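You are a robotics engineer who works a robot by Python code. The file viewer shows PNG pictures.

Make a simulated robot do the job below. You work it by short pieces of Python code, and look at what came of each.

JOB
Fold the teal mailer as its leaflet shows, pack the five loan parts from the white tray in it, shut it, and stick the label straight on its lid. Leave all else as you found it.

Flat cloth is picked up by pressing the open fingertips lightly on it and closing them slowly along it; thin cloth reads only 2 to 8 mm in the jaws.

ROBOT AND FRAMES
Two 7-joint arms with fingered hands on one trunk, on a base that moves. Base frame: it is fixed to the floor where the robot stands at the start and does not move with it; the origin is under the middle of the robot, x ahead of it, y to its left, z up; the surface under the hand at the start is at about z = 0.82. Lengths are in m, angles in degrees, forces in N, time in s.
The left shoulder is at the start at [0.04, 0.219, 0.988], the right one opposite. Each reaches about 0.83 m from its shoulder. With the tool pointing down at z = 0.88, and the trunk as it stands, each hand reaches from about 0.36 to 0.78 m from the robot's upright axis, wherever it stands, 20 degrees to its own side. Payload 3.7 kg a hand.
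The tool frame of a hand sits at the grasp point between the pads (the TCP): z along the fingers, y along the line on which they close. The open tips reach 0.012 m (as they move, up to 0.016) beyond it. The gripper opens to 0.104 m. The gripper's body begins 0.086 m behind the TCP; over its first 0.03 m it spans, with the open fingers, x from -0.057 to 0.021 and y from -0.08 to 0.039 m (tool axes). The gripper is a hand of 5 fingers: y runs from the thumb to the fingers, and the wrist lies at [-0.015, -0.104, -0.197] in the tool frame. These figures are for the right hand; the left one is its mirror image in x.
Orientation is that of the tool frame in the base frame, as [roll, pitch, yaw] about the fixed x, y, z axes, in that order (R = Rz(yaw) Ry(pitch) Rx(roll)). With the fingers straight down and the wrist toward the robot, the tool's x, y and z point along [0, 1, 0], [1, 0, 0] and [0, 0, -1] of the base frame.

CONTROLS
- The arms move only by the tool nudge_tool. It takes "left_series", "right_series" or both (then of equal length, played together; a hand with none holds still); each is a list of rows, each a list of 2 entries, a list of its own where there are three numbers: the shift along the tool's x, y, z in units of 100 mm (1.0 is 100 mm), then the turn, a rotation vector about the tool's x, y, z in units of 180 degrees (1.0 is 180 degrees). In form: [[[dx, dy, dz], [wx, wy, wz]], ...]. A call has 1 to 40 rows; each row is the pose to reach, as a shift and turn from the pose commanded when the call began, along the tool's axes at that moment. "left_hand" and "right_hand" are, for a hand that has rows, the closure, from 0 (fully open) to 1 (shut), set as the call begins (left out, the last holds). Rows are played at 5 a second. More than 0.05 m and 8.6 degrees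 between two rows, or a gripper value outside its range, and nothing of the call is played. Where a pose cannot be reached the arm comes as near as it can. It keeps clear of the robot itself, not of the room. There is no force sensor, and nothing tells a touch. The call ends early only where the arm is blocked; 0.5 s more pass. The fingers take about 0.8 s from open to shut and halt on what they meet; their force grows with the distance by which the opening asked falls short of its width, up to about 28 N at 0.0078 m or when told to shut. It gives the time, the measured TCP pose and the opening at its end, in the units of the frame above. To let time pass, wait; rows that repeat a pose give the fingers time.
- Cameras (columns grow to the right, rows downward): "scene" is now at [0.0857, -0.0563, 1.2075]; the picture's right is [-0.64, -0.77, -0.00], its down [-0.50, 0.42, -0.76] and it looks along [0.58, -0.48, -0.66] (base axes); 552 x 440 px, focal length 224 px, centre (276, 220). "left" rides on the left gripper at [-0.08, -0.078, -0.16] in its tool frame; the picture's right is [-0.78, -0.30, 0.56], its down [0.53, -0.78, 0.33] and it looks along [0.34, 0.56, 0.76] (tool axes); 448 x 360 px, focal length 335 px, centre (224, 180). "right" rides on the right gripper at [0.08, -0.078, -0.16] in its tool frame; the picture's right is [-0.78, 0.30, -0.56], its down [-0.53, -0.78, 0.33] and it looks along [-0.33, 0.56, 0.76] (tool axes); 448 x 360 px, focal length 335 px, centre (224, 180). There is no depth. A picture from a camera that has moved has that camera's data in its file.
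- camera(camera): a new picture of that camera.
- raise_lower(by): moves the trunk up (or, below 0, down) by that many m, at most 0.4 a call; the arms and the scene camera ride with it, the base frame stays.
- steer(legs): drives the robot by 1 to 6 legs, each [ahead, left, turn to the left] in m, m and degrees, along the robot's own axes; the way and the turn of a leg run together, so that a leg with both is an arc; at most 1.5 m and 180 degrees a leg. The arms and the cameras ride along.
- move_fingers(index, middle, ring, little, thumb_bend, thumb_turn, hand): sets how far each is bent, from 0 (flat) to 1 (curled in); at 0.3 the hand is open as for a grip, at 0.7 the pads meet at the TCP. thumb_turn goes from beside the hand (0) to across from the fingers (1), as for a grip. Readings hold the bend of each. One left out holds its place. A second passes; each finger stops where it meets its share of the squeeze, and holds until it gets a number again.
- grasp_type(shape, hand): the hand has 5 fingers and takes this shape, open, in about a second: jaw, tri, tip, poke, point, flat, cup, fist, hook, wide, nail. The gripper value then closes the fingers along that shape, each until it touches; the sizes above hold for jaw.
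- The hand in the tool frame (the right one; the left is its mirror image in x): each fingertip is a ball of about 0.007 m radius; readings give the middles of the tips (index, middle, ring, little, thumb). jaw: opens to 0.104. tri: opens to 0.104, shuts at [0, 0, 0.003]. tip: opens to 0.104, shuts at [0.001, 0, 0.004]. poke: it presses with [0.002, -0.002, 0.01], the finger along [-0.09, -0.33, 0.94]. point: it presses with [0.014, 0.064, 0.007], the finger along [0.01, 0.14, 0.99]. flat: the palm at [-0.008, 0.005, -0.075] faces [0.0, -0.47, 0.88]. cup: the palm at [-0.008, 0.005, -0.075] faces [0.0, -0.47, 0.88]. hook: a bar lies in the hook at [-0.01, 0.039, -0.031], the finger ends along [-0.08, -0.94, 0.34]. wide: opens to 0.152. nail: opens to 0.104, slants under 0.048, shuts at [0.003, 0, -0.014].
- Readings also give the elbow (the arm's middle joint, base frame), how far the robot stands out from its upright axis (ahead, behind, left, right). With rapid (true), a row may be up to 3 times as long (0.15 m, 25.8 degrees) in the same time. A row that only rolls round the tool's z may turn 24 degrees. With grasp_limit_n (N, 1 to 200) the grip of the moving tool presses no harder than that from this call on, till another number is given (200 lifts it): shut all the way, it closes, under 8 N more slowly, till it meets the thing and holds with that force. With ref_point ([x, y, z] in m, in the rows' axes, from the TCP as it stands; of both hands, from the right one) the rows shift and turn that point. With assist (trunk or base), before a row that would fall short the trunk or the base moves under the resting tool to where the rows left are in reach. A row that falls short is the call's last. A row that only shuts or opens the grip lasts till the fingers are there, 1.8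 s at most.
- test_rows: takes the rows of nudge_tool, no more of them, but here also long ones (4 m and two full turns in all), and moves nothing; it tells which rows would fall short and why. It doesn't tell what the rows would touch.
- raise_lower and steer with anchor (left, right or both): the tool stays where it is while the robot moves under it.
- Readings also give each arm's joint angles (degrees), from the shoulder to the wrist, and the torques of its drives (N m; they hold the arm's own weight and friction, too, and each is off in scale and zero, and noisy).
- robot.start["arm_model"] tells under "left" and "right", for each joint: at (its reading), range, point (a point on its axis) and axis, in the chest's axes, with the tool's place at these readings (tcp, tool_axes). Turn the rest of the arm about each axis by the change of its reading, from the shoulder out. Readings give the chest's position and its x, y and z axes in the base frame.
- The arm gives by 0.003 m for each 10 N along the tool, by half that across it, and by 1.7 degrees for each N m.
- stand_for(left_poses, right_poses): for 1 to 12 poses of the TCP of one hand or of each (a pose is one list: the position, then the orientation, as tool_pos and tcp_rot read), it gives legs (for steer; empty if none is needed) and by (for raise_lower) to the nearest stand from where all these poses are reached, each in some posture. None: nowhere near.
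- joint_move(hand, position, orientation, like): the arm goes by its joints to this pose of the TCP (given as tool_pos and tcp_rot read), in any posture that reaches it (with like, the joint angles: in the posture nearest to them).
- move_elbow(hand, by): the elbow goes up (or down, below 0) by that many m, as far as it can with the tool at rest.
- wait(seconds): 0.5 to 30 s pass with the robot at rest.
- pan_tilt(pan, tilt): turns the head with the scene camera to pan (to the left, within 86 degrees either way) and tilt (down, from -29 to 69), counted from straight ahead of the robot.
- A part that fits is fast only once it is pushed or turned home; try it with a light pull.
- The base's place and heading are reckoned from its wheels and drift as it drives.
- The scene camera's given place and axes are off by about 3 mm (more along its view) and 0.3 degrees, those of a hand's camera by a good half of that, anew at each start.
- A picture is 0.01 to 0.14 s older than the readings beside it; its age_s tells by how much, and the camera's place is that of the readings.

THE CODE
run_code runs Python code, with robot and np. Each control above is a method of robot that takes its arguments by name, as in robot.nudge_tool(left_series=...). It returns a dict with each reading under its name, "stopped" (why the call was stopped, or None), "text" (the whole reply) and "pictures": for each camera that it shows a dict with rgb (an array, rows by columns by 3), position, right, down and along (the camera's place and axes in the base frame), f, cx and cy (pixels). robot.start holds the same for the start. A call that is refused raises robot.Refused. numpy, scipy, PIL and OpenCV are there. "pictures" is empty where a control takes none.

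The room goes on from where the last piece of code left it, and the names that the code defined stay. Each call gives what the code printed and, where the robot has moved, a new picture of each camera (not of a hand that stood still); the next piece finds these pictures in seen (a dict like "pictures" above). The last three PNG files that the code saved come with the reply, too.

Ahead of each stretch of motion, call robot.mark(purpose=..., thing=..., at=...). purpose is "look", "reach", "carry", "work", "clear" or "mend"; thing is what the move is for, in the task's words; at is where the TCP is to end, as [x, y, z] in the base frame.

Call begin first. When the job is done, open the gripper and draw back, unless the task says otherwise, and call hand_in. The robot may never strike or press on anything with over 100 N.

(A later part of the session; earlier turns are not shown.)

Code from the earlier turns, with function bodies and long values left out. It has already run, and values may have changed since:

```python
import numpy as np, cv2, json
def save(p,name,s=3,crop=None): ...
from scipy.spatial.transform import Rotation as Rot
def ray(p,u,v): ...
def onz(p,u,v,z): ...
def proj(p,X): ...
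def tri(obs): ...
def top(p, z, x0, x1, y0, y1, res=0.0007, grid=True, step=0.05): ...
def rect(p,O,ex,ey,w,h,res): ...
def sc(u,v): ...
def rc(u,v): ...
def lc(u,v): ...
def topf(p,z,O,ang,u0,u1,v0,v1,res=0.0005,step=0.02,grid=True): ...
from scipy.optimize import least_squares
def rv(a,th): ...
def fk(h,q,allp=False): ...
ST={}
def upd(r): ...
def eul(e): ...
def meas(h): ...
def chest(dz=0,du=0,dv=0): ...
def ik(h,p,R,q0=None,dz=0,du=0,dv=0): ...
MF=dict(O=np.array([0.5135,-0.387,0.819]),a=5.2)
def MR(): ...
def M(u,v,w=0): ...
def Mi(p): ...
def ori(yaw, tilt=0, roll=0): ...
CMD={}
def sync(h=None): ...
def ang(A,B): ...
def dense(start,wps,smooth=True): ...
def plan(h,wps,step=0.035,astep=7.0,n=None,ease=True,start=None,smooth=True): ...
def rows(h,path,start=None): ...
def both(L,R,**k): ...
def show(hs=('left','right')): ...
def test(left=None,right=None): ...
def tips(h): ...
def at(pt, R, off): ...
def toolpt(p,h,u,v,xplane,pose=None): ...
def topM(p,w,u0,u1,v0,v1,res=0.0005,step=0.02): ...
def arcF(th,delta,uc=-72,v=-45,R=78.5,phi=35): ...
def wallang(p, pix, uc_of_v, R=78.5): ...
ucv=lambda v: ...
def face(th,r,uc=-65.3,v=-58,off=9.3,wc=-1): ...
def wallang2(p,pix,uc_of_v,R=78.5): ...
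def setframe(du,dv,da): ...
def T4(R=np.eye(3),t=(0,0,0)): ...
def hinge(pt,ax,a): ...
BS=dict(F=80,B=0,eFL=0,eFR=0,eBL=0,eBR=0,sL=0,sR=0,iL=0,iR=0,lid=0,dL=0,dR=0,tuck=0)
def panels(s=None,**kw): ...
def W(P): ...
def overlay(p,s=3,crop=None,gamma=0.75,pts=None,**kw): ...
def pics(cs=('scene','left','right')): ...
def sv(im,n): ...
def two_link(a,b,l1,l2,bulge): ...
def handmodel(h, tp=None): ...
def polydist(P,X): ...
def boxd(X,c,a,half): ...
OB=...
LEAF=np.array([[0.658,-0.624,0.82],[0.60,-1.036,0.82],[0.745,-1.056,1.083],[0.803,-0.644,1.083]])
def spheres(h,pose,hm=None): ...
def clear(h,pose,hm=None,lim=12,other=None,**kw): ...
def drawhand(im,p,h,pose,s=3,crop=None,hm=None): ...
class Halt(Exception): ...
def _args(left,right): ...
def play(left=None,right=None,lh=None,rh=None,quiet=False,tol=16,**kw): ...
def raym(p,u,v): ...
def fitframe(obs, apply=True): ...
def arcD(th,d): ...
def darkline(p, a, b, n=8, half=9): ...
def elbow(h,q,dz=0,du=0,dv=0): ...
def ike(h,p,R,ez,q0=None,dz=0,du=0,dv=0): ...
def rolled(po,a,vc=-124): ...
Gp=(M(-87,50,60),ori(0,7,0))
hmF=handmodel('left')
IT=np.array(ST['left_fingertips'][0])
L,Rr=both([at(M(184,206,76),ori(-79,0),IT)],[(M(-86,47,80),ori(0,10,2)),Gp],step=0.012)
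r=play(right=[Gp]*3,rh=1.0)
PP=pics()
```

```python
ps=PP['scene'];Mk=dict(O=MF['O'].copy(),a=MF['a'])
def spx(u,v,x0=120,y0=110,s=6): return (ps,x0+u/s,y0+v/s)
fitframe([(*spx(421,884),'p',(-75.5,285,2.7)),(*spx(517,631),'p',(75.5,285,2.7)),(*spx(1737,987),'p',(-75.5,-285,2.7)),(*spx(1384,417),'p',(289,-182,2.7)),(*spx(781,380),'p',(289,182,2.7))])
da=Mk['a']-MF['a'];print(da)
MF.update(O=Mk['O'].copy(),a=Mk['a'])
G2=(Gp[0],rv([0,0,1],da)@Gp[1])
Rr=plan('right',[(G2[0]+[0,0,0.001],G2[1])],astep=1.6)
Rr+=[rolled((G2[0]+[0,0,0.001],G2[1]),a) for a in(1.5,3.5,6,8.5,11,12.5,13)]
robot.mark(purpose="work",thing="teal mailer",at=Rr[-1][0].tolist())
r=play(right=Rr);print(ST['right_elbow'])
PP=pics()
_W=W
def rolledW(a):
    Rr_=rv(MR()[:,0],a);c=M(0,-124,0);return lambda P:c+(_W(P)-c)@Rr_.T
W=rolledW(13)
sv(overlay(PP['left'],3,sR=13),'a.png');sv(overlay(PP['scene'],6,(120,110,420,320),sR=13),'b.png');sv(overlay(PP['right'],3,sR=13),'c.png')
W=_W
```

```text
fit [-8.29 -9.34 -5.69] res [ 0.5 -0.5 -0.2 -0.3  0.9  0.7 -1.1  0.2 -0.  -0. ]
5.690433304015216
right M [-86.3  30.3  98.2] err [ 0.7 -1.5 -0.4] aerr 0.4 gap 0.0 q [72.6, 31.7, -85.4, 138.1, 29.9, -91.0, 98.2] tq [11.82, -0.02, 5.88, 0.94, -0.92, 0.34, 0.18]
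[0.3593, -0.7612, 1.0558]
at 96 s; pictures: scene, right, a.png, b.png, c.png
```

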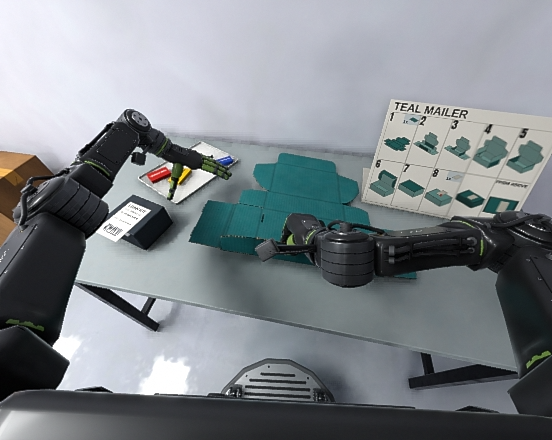

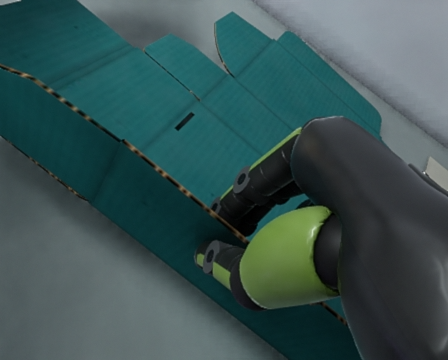

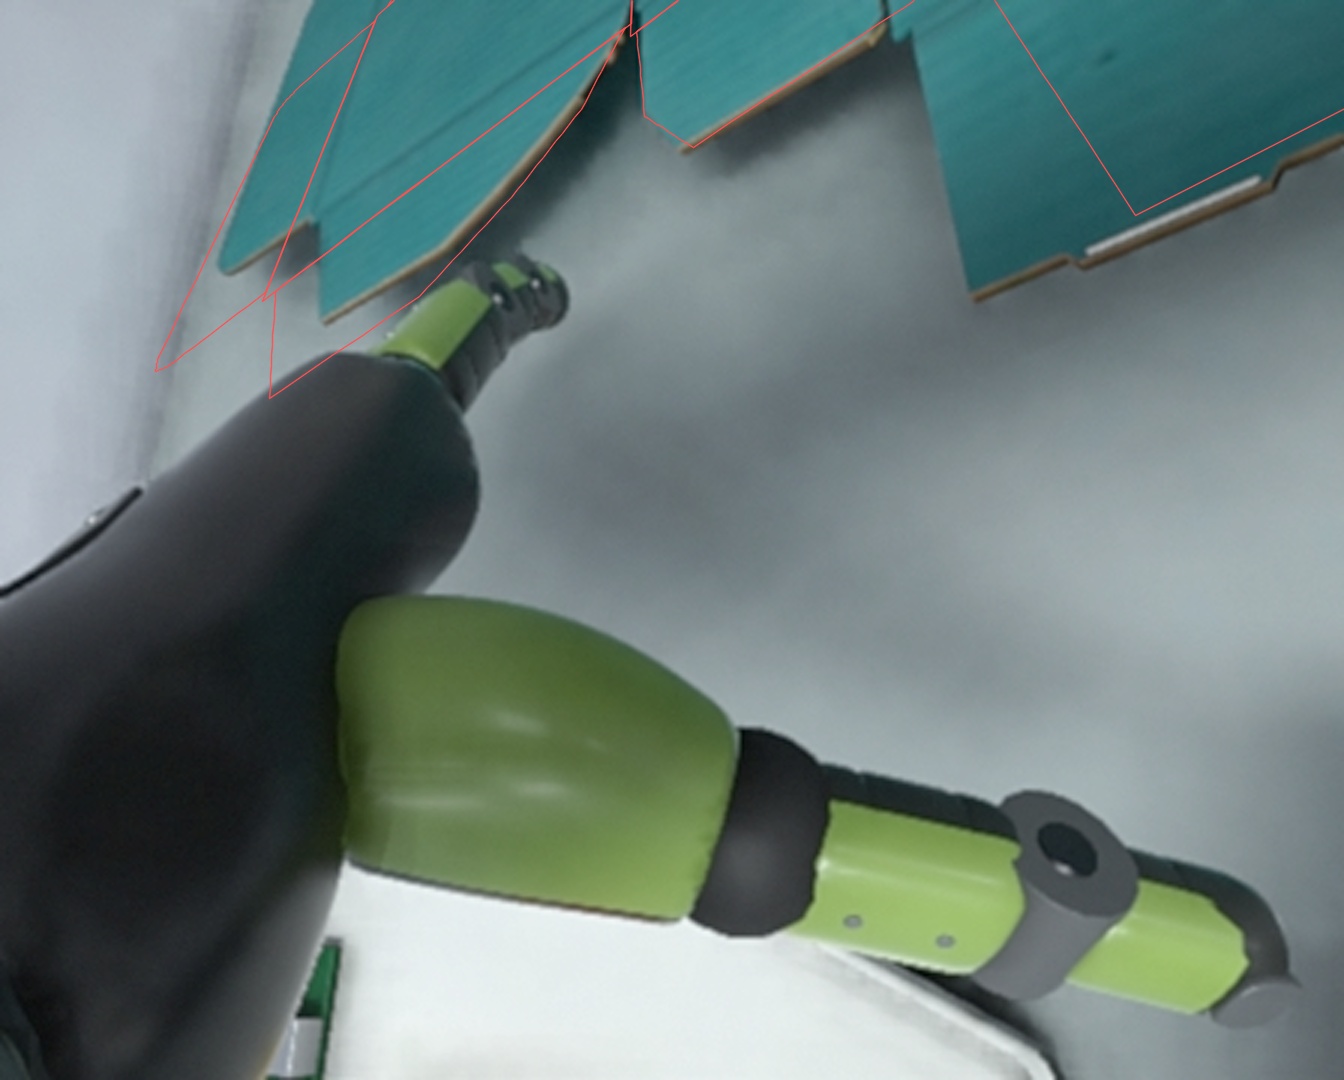

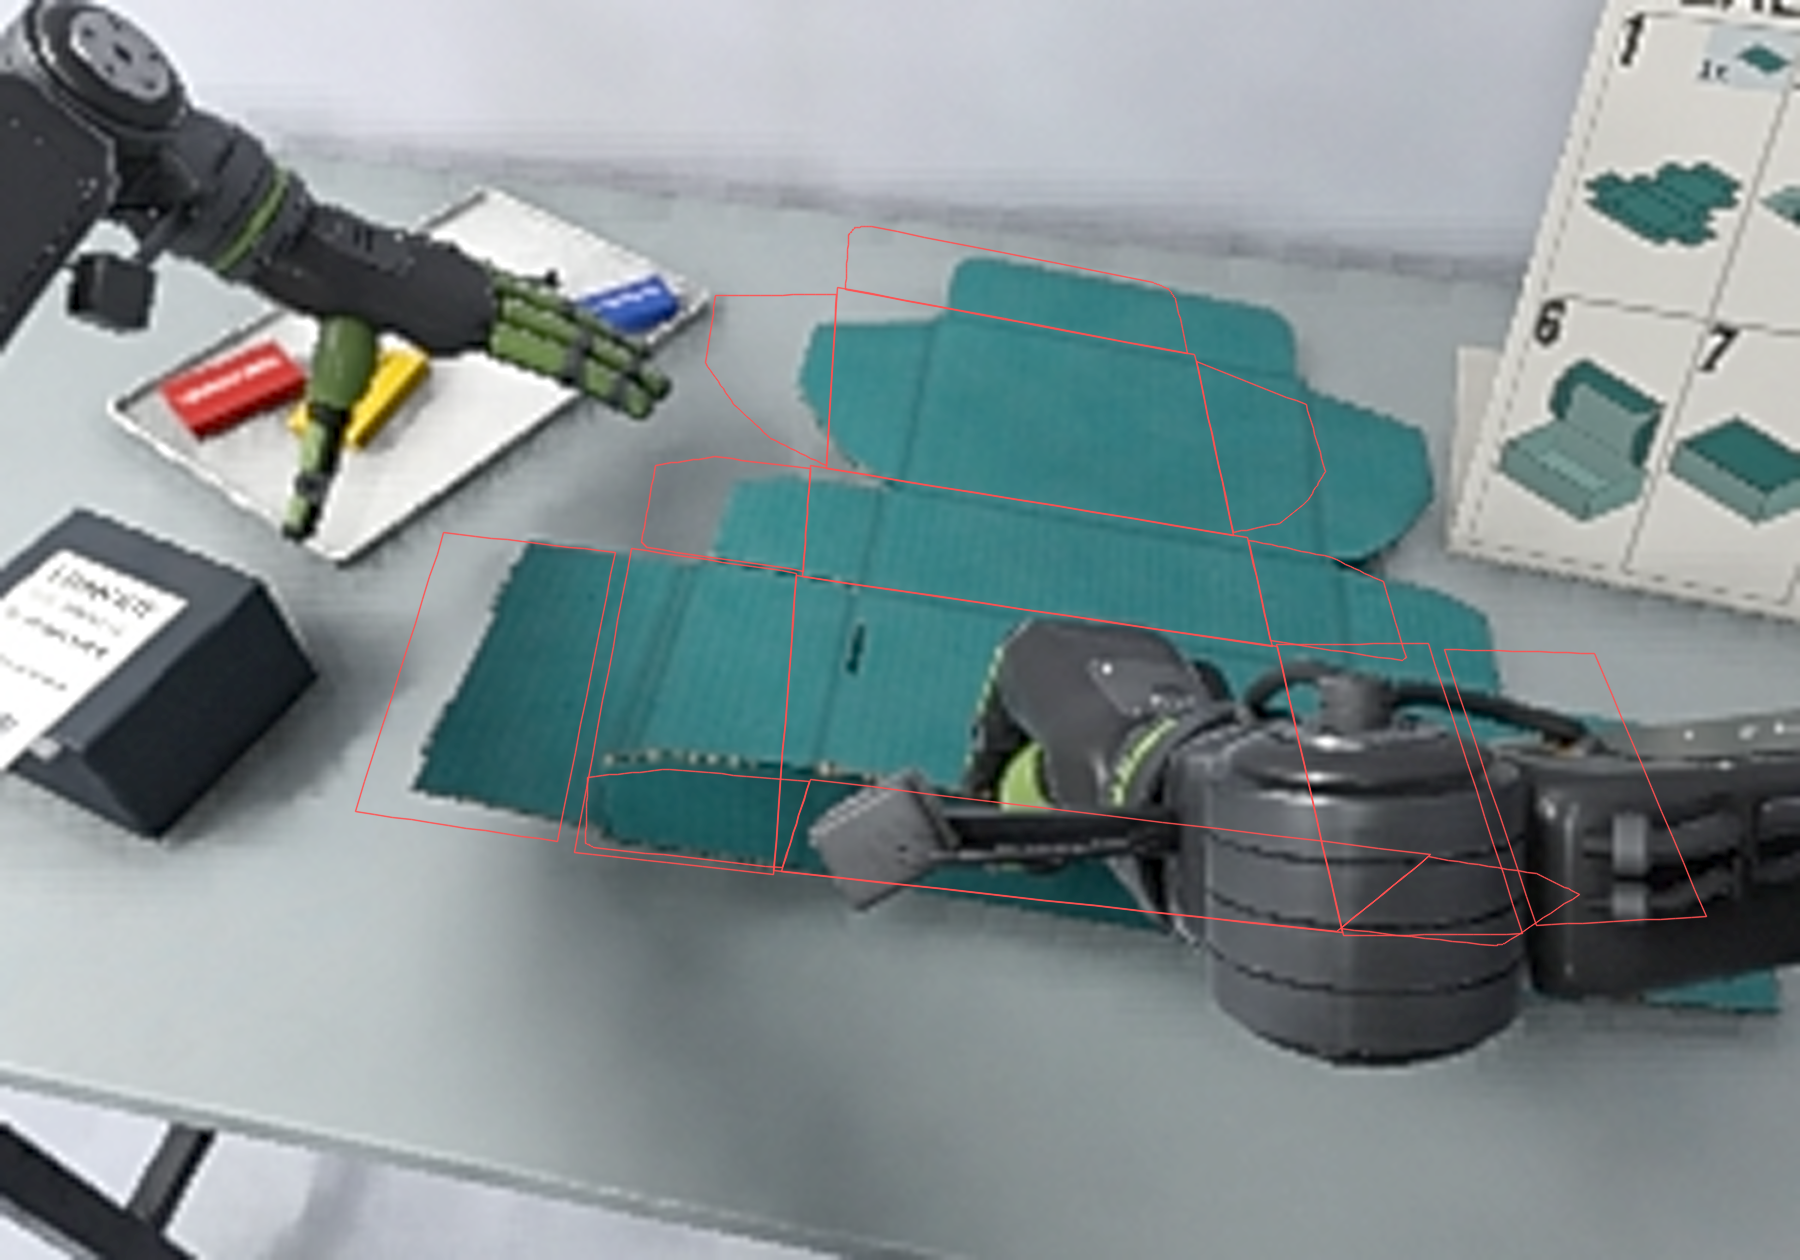

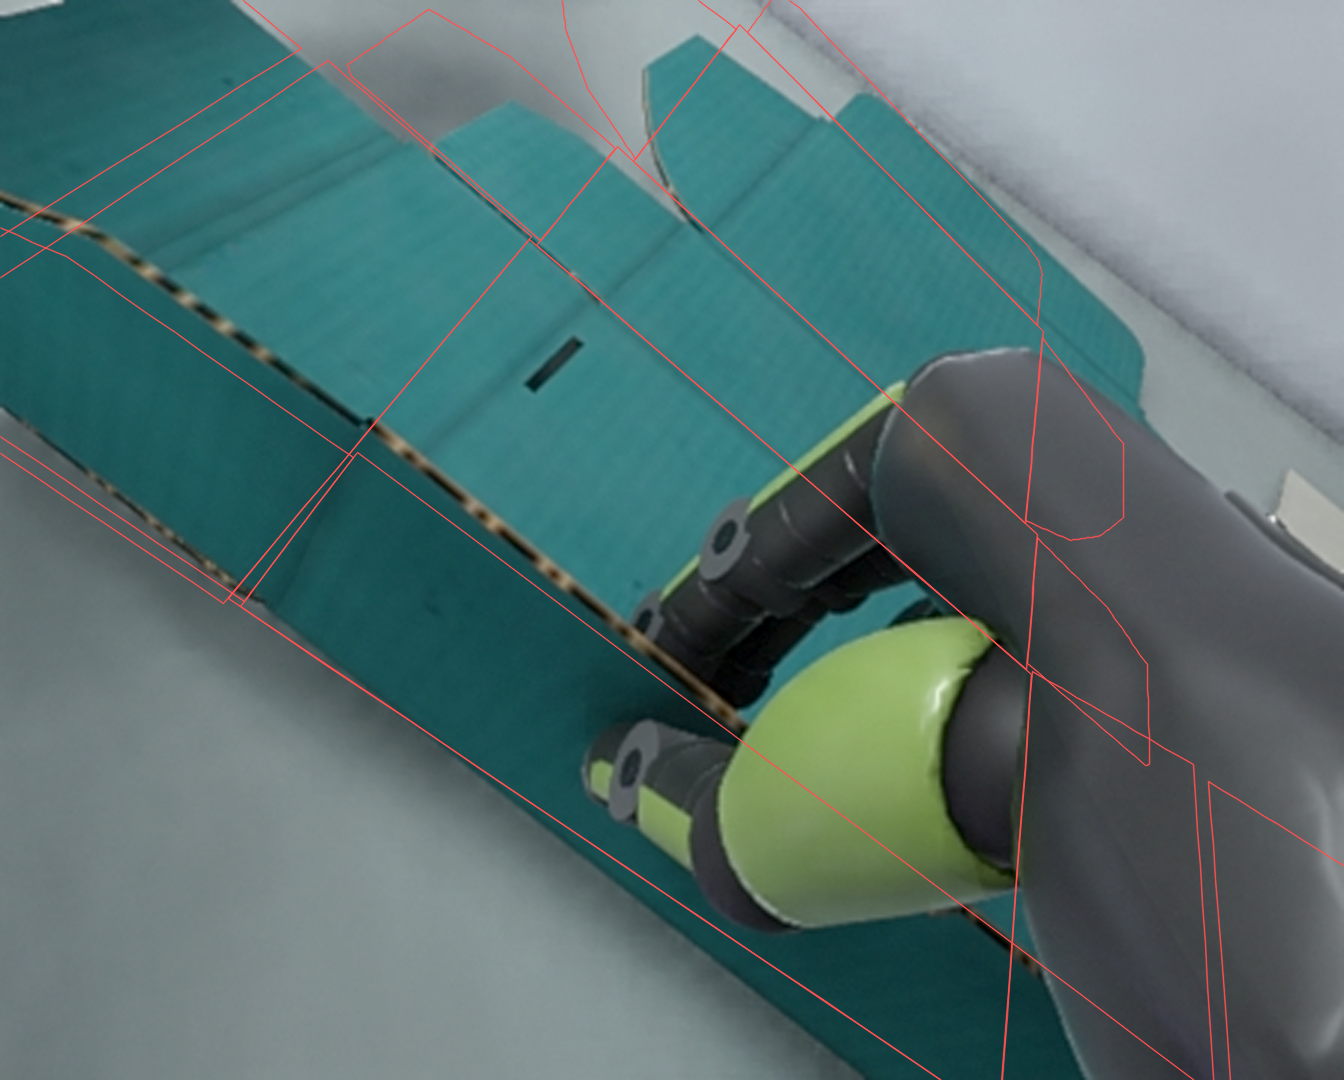

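```python
BP=np.zeros(6) # du,dv,dw, roll(u),pitch(v),yaw
def Tb(x): return Rot.from_euler('xyz',x[3:6],degrees=True).as_matrix(),np.array(x[:3])
def fitpose(obs,free,x0=None,fix=(),s0=None,prior=0.02):
    x0=np.array(x0 if x0 is not None else np.zeros(6),float);s0=dict(s0 or BS);idx=[i for i in range(6) if i not in fix]
    z0=np.r_[x0[idx],[s0[k] for k in free]]
    def un(z):
        x=x0.copy();x[idx]=z[:len(idx)];s=dict(s0);s.update(dict(zip(free,z[len(idx):])));return x,s
    def f(z):
        x,s=un(z);R_,t_=Tb(x);Pn=panels(s);out=[]
        for p,u,v,n,i in obs:
            if isinstance(i,tuple):
                a,b=[proj(p,_W(R_@Pn[n][k]+t_)) for k in i];e=(b-a)/np.linalg.norm(b-a);out.append((np.array([u,v])-a)@[-e[1],e[0]])
            else: out+=list(proj(p,_W(R_@Pn[n][i]+t_))-[u,v])
        return np.r_[out,(z-z0)*prior]
    s=least_squares(f,z0+1e-3,x_scale=1.0,diff_step=None);x,st=un(s.x)
    print('pose',x.round(1),{k:round(float(st[k]),1) for k in free},'rms %.1f'%np.sqrt(np.mean(f(s.x)[:-len(z0)]**2)),f(s.x)[:-len(z0)].round(0));return x,st
def poseW(x):
    R_,t_=Tb(x);return lambda P:_W(np.asarray(P)@R_.T+t_)
pl,pr,ps=PP['left'],PP['right'],PP['scene']
obs=[(pl,u/3,v/3,n,i) for u,v,n,i in[(326,320,'dL',2),(445,250,'dL',3),(684,151,'eBL',3),(977,297,'iL',1),(633,15,'dL',0)]]
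obs+=[(pr,u/3,v/3,n,i) for u,v,n,i in[(698,35,'dL',2),(645,70,'dL',3),(512,101,'eBL',3),(598,299,'eBL',0),(698,229,'dL',0),(370,424,'F',1),(268,603,'F',0)]]
obs+=[(ps,120+u/6,110+v/6,n,i) for u,v,n,i in[(528,541,'iL',1),(414,790,'iL',2),(817,325,'dL',2),(1425,430,'dR',2),(1780,1011,'iR',2),(734,482,'eBL',3)]]
x,st=fitpose(obs,['F','B','lid','sL','sR','dR','dL'],[0,0,25,12,0,-8])
R_,t_=Tb(x);Pn=panels(st)
for n in('dL','eBL','iL','lid','dR'): print(n,(Pn[n]@R_.T+t_).round(0).tolist())
print(tips('left').round(0),Mi(LEAF[0]),Mi(LEAF[3]))
```

```text
pose [-10.5 -19.   29.3   8.2   2.6  -7.3] {'F': 84.7, 'B': -2.1, 'lid': 2.9, 'sL': -1.8, 'sR': 6.5, 'dR': 9.0, 'dL': 2.5} rms 1.5 [-2.  1.  0. -2. -2. -0. -2.  1.  2. -4. -2.  1. -2. -0. -1.  1.  1.  1.
 -1.  4. -0. -0.  2.  2. -1. -0. -2. -1. -1. -1. -2. -1. -1. -1. -1. -0.]
dL [[165.0, 72.0, 37.0], [313.0, 52.0, 32.0], [300.0, 123.0, 45.0], [239.0, 130.0, 47.0], [207.0, 117.0, 45.0], [183.0, 99.0, 42.0]]
eBL [[90.0, 89.0, 44.0], [162.0, 80.0, 38.0], [165.0, 128.0, 45.0], [156.0, 157.0, 50.0], [103.0, 164.0, 55.0], [99.0, 161.0, 54.0]]
iL [[95.0, 176.0, 54.0], [102.0, 252.0, 63.0], [-48.0, 271.0, 69.0], [-61.0, 196.0, 61.0]]
lid [[163.0, 72.0, 37.0], [320.0, 51.0, 32.0], [291.0, -170.0, -0.0], [133.0, -150.0, 5.0]]
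dR [[135.0, -150.0, 5.0], [284.0, -169.0, -0.0], [252.0, -235.0, 2.0], [192.0, -227.0, 3.0], [164.0, -205.0, 4.0], [145.0, -182.0, 5.0]]
[[183. 208.  76.]
 [208. 202.  70.]
 [228. 215.  76.]
 [245. 241.  86.]
 [ 99. 359.  73.]] [ 142.89548902 -233.29161076    0.        ] [ 283.76579977 -273.04781216  263.        ]
at 96 s; pictures: none, as the robot has not moved
```

```python
robot.mark(purpose="reach",thing="back wall of the teal mailer",at=meas('left')[0].tolist())
r=upd(robot.move_fingers(hand='left',thumb_turn=0.75));print(ST['left_fingertips'],tips('left').round(0))
hmF=handmodel('left');IT=np.array(ST['left_fingertips'][0])
xB,sB=x,st
def clearB(h,pose,hm,x,s,lim=10):
    R_,t_=Tb(x);n,X,r_=spheres(h,pose,hm);Xm=((X-MF['O'])@MR()*1000);Xb=(Xm-t_)@R_;n=np.array(n);res=[]
    D={k:polydist(P,Xb)-1.4-r_ for k,P in panels(s).items()};D['table']=Xm[:,2]-r_
    for k,(c,a,hf) in OB.items(): D[k]=boxd(X,c,a,hf)*1000-r_
    for k,d in D.items():
        for part in dict.fromkeys(n):
            m=d[n==part].min()
            if m<lim: res.append('%s-%s %.0f'%(part,k,m))
    return ', '.join(res)
for pt,o in[((194,175,30),(-80,-3)),((192,140,22),(-81,-3)),((188,100,22),(-82,-3)),((184,56,24),(-82,-3))]:
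    po=at(M(*pt),ori(*o),IT);q,e,ea=ik('left',*po);print(pt,q.round(0),round(e,1),elbow('left',q).round(2),clearB('left',po,hmF,xB,sB,14))
```

```text
[[-0.0121, 0.0959, -0.0251], [0.0111, 0.1065, -0.0189], [0.0326, 0.0981, -0.0251], [0.0546, 0.0753, -0.0352], [-0.0378, -0.0722, -0.0087]] [[183. 208.  76.]
 [208. 202.  70.]
 [227. 215.  76.]
 [245. 241.  86.]
 [126. 369.  59.]]
(194, 175, 30) [ 79.  15. -66.   8. 102. -80. -91.] 1.9 [ 0.34 -0.11  1.08] th-tray 9
(192, 140, 22) [ 78.  11. -68.   8. 104. -78. -89.] 1.2 [ 0.34 -0.12  1.08] mid-table 9, th-table 7
(188, 100, 22) [ 77.   9. -66.  11. 100. -77. -85.] 0.0 [ 0.34 -0.14  1.08] idx-eBL 14, idx-dL -2, mid-dL -6, ring-dL -6, lit-dL -2, mid-table 9, th-table 7
(184, 56, 24) [ 76.   9. -67.  21.  99. -73. -76.] 0.0 [ 0.34 -0.13  1.07] idx-B 14, idx-lid -5, mid-lid -8, ring-lid -3, idx-dL -3, mid-dL -9, ring-dL -9, lit-dL -6, mid-table 11, th-table 9
at 97 s; pictures: scene
```

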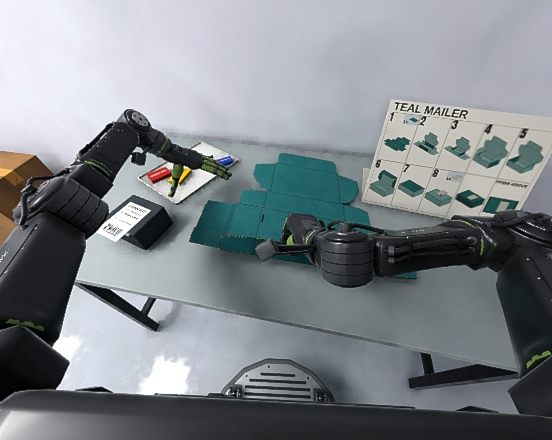

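```python
Lw=[at(M(*pt),ori(*o),IT) for pt,o in[((188,180,36),(-73,-3)),((189,140,21),(-73,-3)),((187,100,20),(-75,-3)),((183,55,22),(-77,-3))]]
for po in Lw:
    q,e,ea=ik('left',*po);print(q.round(0),round(e,1),clearB('left',po,hmF,xB,sB,14))
L=plan('left',Lw,step=0.016)
robot.mark(purpose="reach",thing="back wall of the teal mailer",at=L[-1][0].tolist())
r=play(L);print(tips('left').round(0))
PP=pics()
W=poseW(xB);sv(overlay(PP['left'],3,**sB),'a.png');sv(overlay(PP['scene'],6,(120,110,420,320),**sB),'b.png');sv(overlay(PP['right'],3,**sB),'c.png');W=_W
```

```text
[ 72.  30. -65.  40.  99. -73. -68.] 0.0 
[ 71.  26. -66.  41.  98. -70. -65.] 0.0 mid-table 8, th-table 6
[ 71.  22. -67.  40.  97. -69. -64.] 0.0 idx-eBL 10, idx-dL -0, mid-dL -2, ring-dL -2, lit-dL 5, idx-table 14, mid-table 7, ring-table 13, th-table 5
[ 72.  17. -68.  38.  96. -69. -62.] 0.0 idx-B 11, idx-lid -7, mid-lid -6, ring-lid 0, idx-eBL 14, idx-dL -2, mid-dL -9, ring-dL -8, lit-dL -8, mid-table 9, th-table 7
left M [173.8 152.7   2.3] err [0.8 0.4 0.3] aerr 0.3 gap 0.1564 q [72.4, 17.8, -68.5, 39.6, 96.5, -68.4, -61.3] tq [15.7, 0.36, 5.83, 3.96, 0.97, 0.19, -0.14]
[[186.  55.  22.]
 [209.  52.  15.]
 [228.  64.  22.]
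 [245.  90.  33.]
 [121. 214.  15.]]
at 100 s; pictures: scene, left, a.png, b.png, c.png
```

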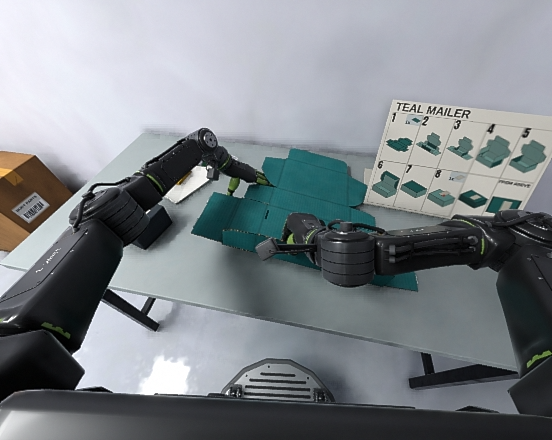

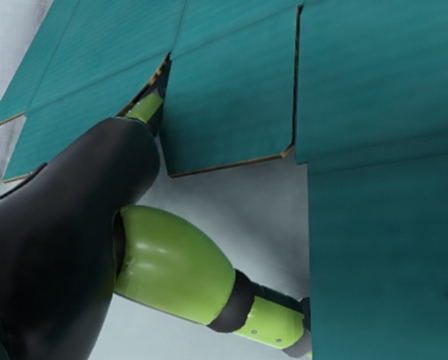

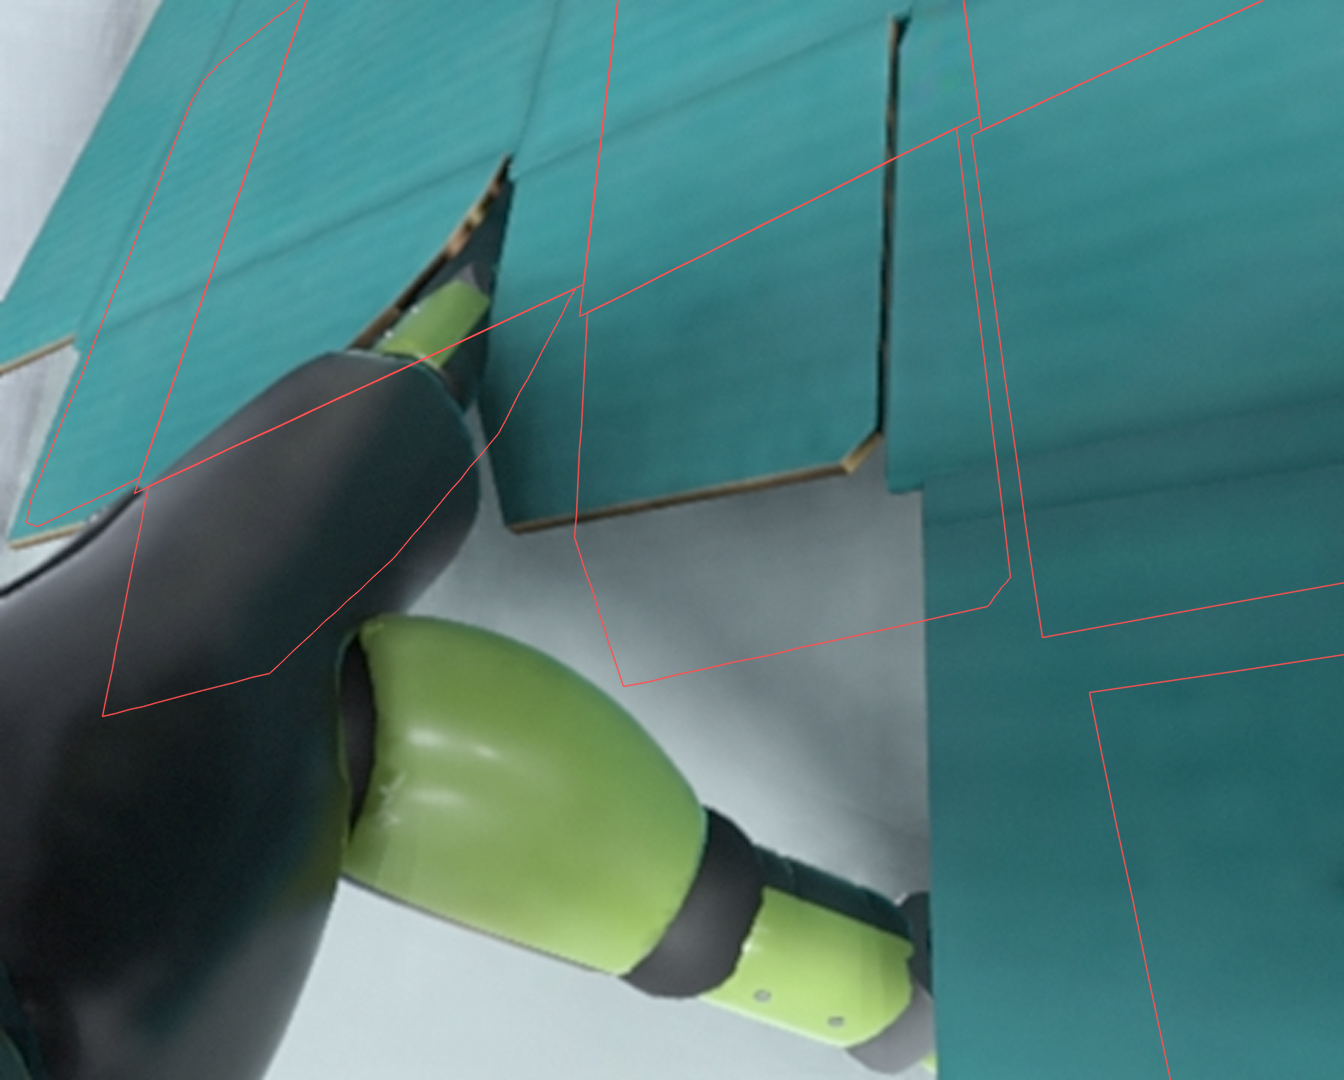

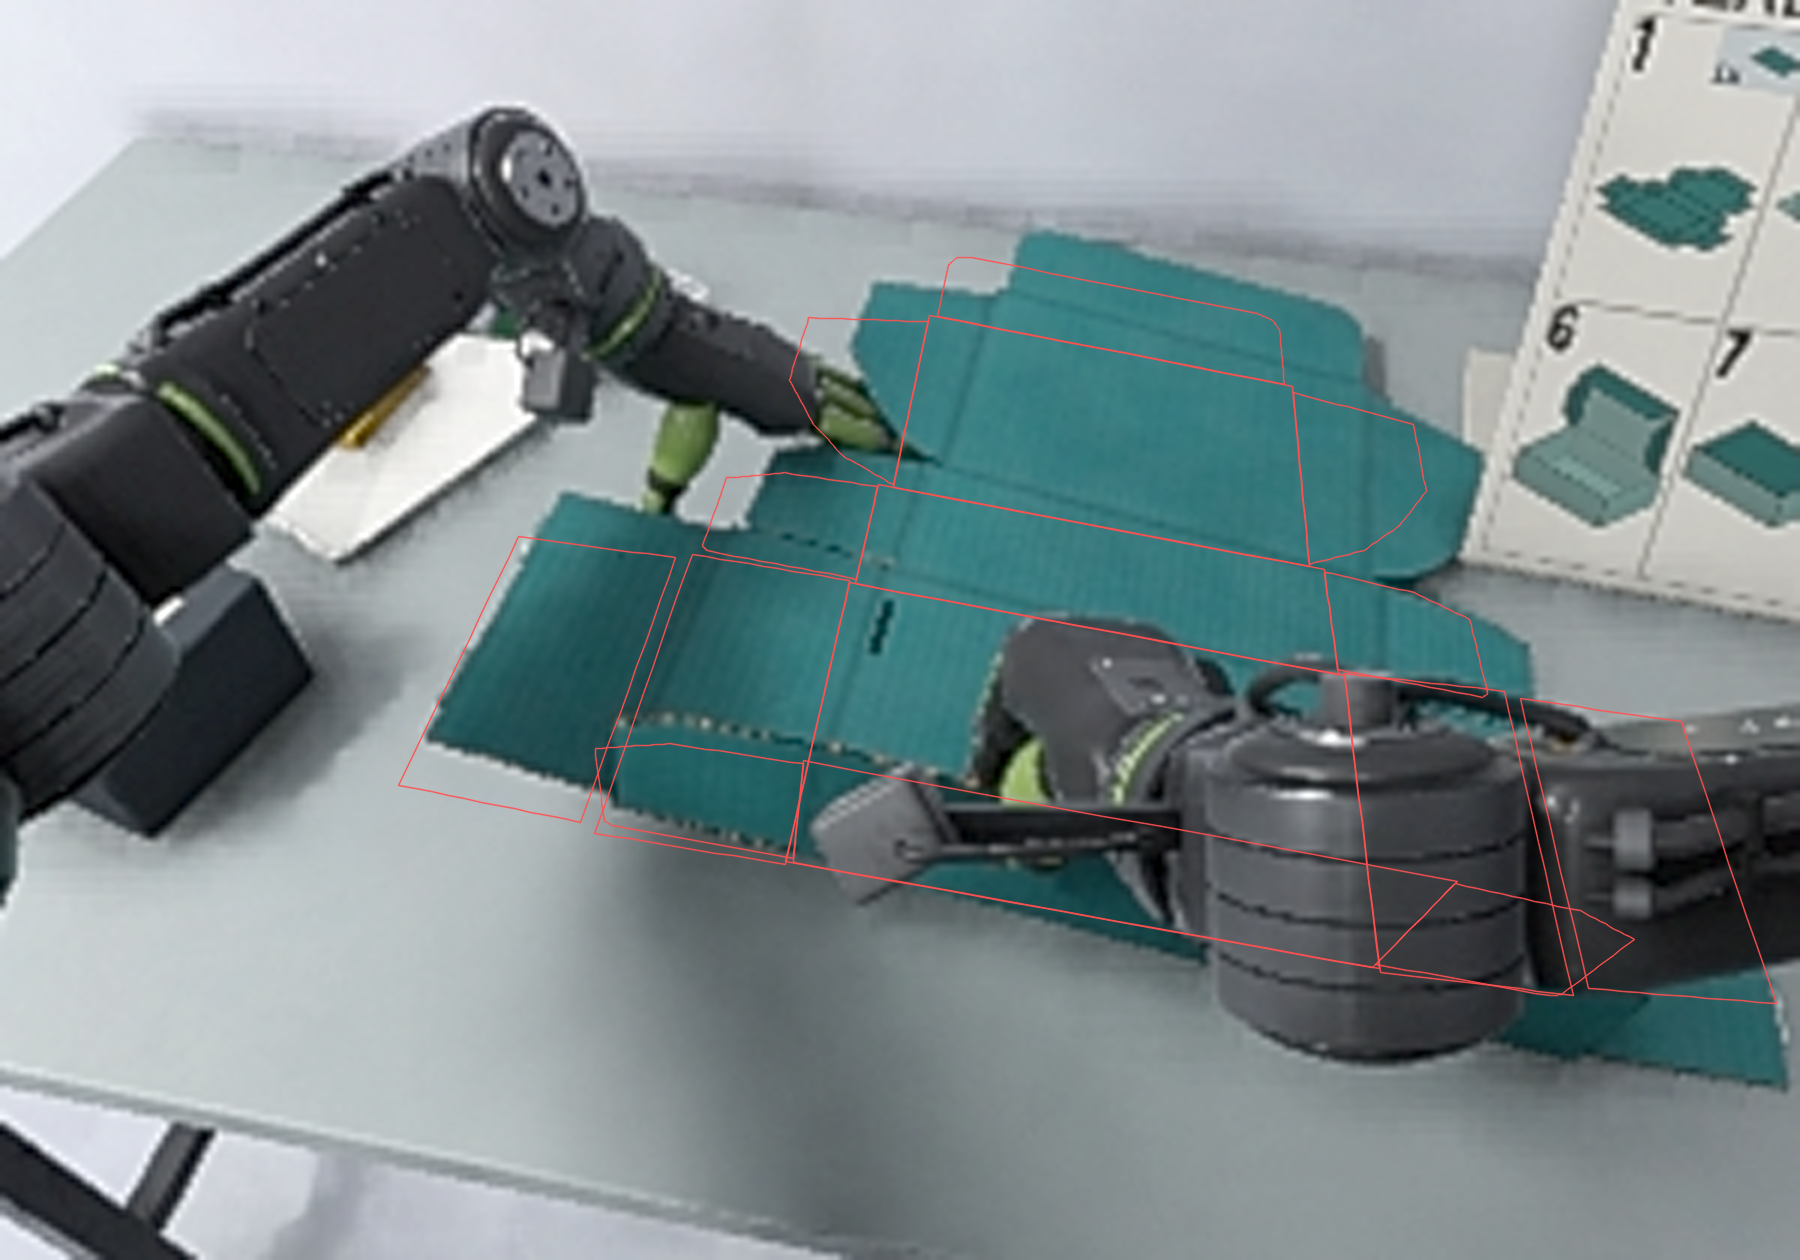

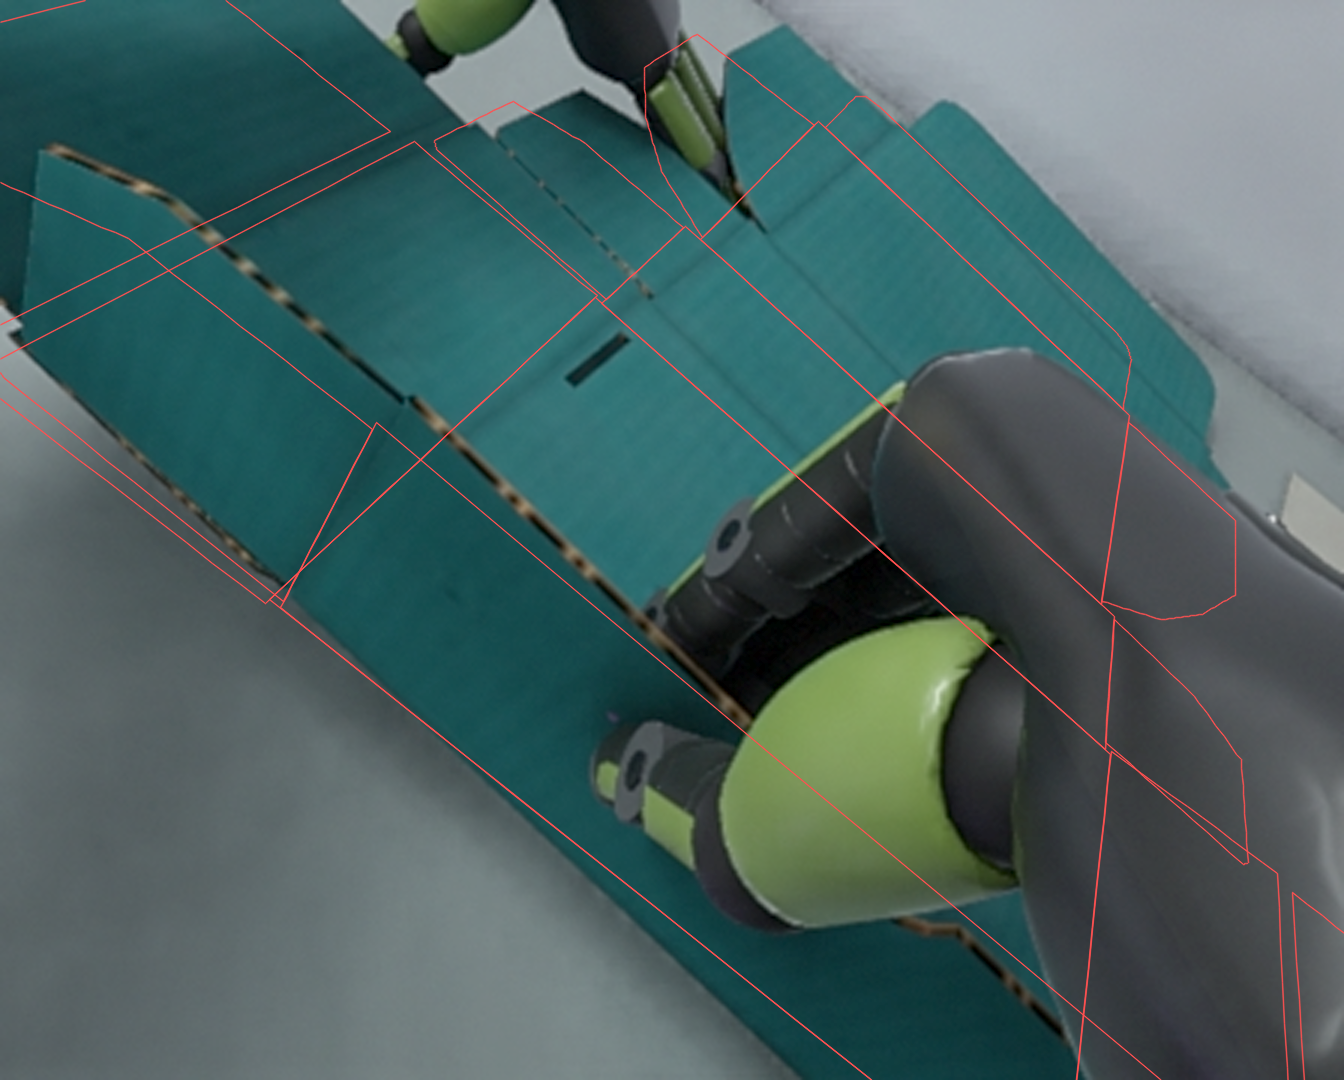

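```python
pl,pr,ps=PP['left'],PP['right'],PP['scene']
obs=[(pl,u/3,v/3,n,i) for u,v,n,i in[(10,545,'dL',2),(508,527,'eBL',3),(507,160,'dL',0),(845,468,'eBL',4),(890,490,'sL',1),(897,20,'eBL',0)]]
obs+=[(pr,u/3,v/3,n,i) for u,v,n,i in[(786,25,'dL',2),(582,91,'eBL',3),(651,297,'eBL',0),(764,231,'dL',0),(412,400,'F',1),(288,588,'F',0)]]
obs+=[(ps,120+u/6,110+v/6,n,i) for u,v,n,i in[(562,492,'iL',1),(426,738,'iL',2),(873,283,'dL',2),(1482,458,'dR',2),(1787,1087,'iR',2),(775,452,'eBL',3)]]
xB,sB=fitpose(obs,['F','B','lid','sL','sR','dR','dL','eBL'],xB,s0=sB)
R_,t_=Tb(xB);Pn=panels(sB)
for n in('dL','eBL','iL','lid','dR'): print(n,(Pn[n]@R_.T+t_).round(0).tolist())
print('tips in blank',((tips('left')-t_)@R_).round(0))
for du in(0,-10,-20):
    print(du,clearB('left',(CMD['left'][0]+MR()@[du/1000,0,0],CMD['left'][1]),hmF,xB,sB,25))
print('leaf corner now',onz(ps,120+1463/6,110+556/6,0.82),LEAF[0])
```

```text
pose [-17.7 -24.1  31.    9.7  -0.4 -12.8] {'F': 91.3, 'B': -0.8, 'lid': 1.0, 'sL': -0.9, 'sR': 8.3, 'dR': -0.1, 'dL': 3.0, 'eBL': -0.7} rms 1.3 [-1.  1. -2.  2.  3. -2.  1.  0. -0.  1. -0. -1.  0.  1.  1. -0.  2.  1.
  2.  3. -0. -0.  1.  1. -1. -1. -2. -0. -1. -1. -1. -1. -0. -1. -1. -1.]
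dL [[165.0, 49.0, 52.0], [311.0, 15.0, 53.0], [303.0, 86.0, 68.0], [244.0, 100.0, 68.0], [211.0, 89.0, 63.0], [185.0, 74.0, 58.0]]
eBL [[91.0, 73.0, 53.0], [163.0, 57.0, 53.0], [170.0, 105.0, 61.0], [164.0, 135.0, 65.0], [111.0, 147.0, 65.0], [108.0, 144.0, 65.0]]
iL [[105.0, 159.0, 67.0], [118.0, 233.0, 79.0], [-29.0, 267.0, 78.0], [-49.0, 194.0, 66.0]]
lid [[163.0, 49.0, 52.0], [318.0, 14.0, 53.0], [269.0, -204.0, 15.0], [114.0, -168.0, 13.0]]
dR [[116.0, -169.0, 13.0], [262.0, -202.0, 15.0], [224.0, -263.0, 3.0], [165.0, -250.0, 2.0], [140.0, -226.0, 5.0], [123.0, -201.0, 8.0]]
tips in blank [[181. 119. -31.]
 [204. 120. -38.]
 [220. 136. -34.]
 [230. 167. -28.]
 [ 82. 256. -61.]]
0 idx-B 13, idx-lid 14, mid-lid 24, idx-eBL 1, palm-eBL 7, mid-eBL 15, idx-dL -4, palm-dL 24, mid-dL -1, ring-dL -1, lit-dL 1, th-iL 15, idx-table 16, mid-table 9, ring-table 15, th-table 7
-10 idx-B 7, idx-lid 12, mid-lid 22, idx-eBL -7, palm-eBL 5, mid-eBL 6, ring-eBL 23, idx-dL 2, mid-dL 2, ring-dL 1, lit-dL 3, th-iL 7, idx-table 16, mid-table 9, ring-table 15, th-table 7
-20 idx-B 5, mid-B 19, idx-lid 11, mid-lid 21, idx-eBL -10, palm-eBL 6, mid-eBL -3, ring-eBL 13, idx-dL 8, mid-dL 4, ring-dL 3, lit-dL 5, th-iL -2, idx-table 16, mid-table 9, ring-table 15, th-table 7
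leaf corner now [ 0.65984252 -0.62705497  0.82      ] [ 0.658 -0.624  0.82 ]
at 100 s; pictures: none, as the robot has not moved
```

```python
L=plan('left',[at(M(163,88,24),ori(-79,-3),IT)],step=0.007)
print(clearB('left',L[-1],hmF,np.array([0,-18,31,10,0,0]),sB,10))
robot.mark(purpose="mend",thing="teal mailer",at=L[-1][0].tolist())
r=play(L);print(tips('left').round(0))
PP=pics()
xg=np.array([0,-18,33,10,0,0.]);W=poseW(xg);sv(overlay(PP['left'],3,**sB),'a.png');sv(overlay(PP['scene'],6,(120,110,420,320),**sB),'b.png');sv(overlay(PP['right'],3,**sB),'c.png');W=_W
```

```text
idx-B -4, idx-lid 0, mid-lid 7, idx-eBL -6, palm-eBL 9, idx-dL -4, mid-dL -10, ring-dL -9, lit-dL -9, th-table 9
left M [157.1 185.9   3.9] err [ 0.7  0.3 -0.1] aerr 0.6 gap 0.1567 q [70.6, 24.7, -67.4, 48.0, 96.7, -70.3, -61.3] tq [14.81, 1.28, 6.3, 4.59, 0.81, 0.06, -0.27]
[[166.  88.  23.]
 [189.  84.  16.]
 [209.  95.  23.]
 [226. 121.  35.]
 [106. 249.  17.]]
at 102 s; pictures: scene, left, a.png, b.png, c.png
```

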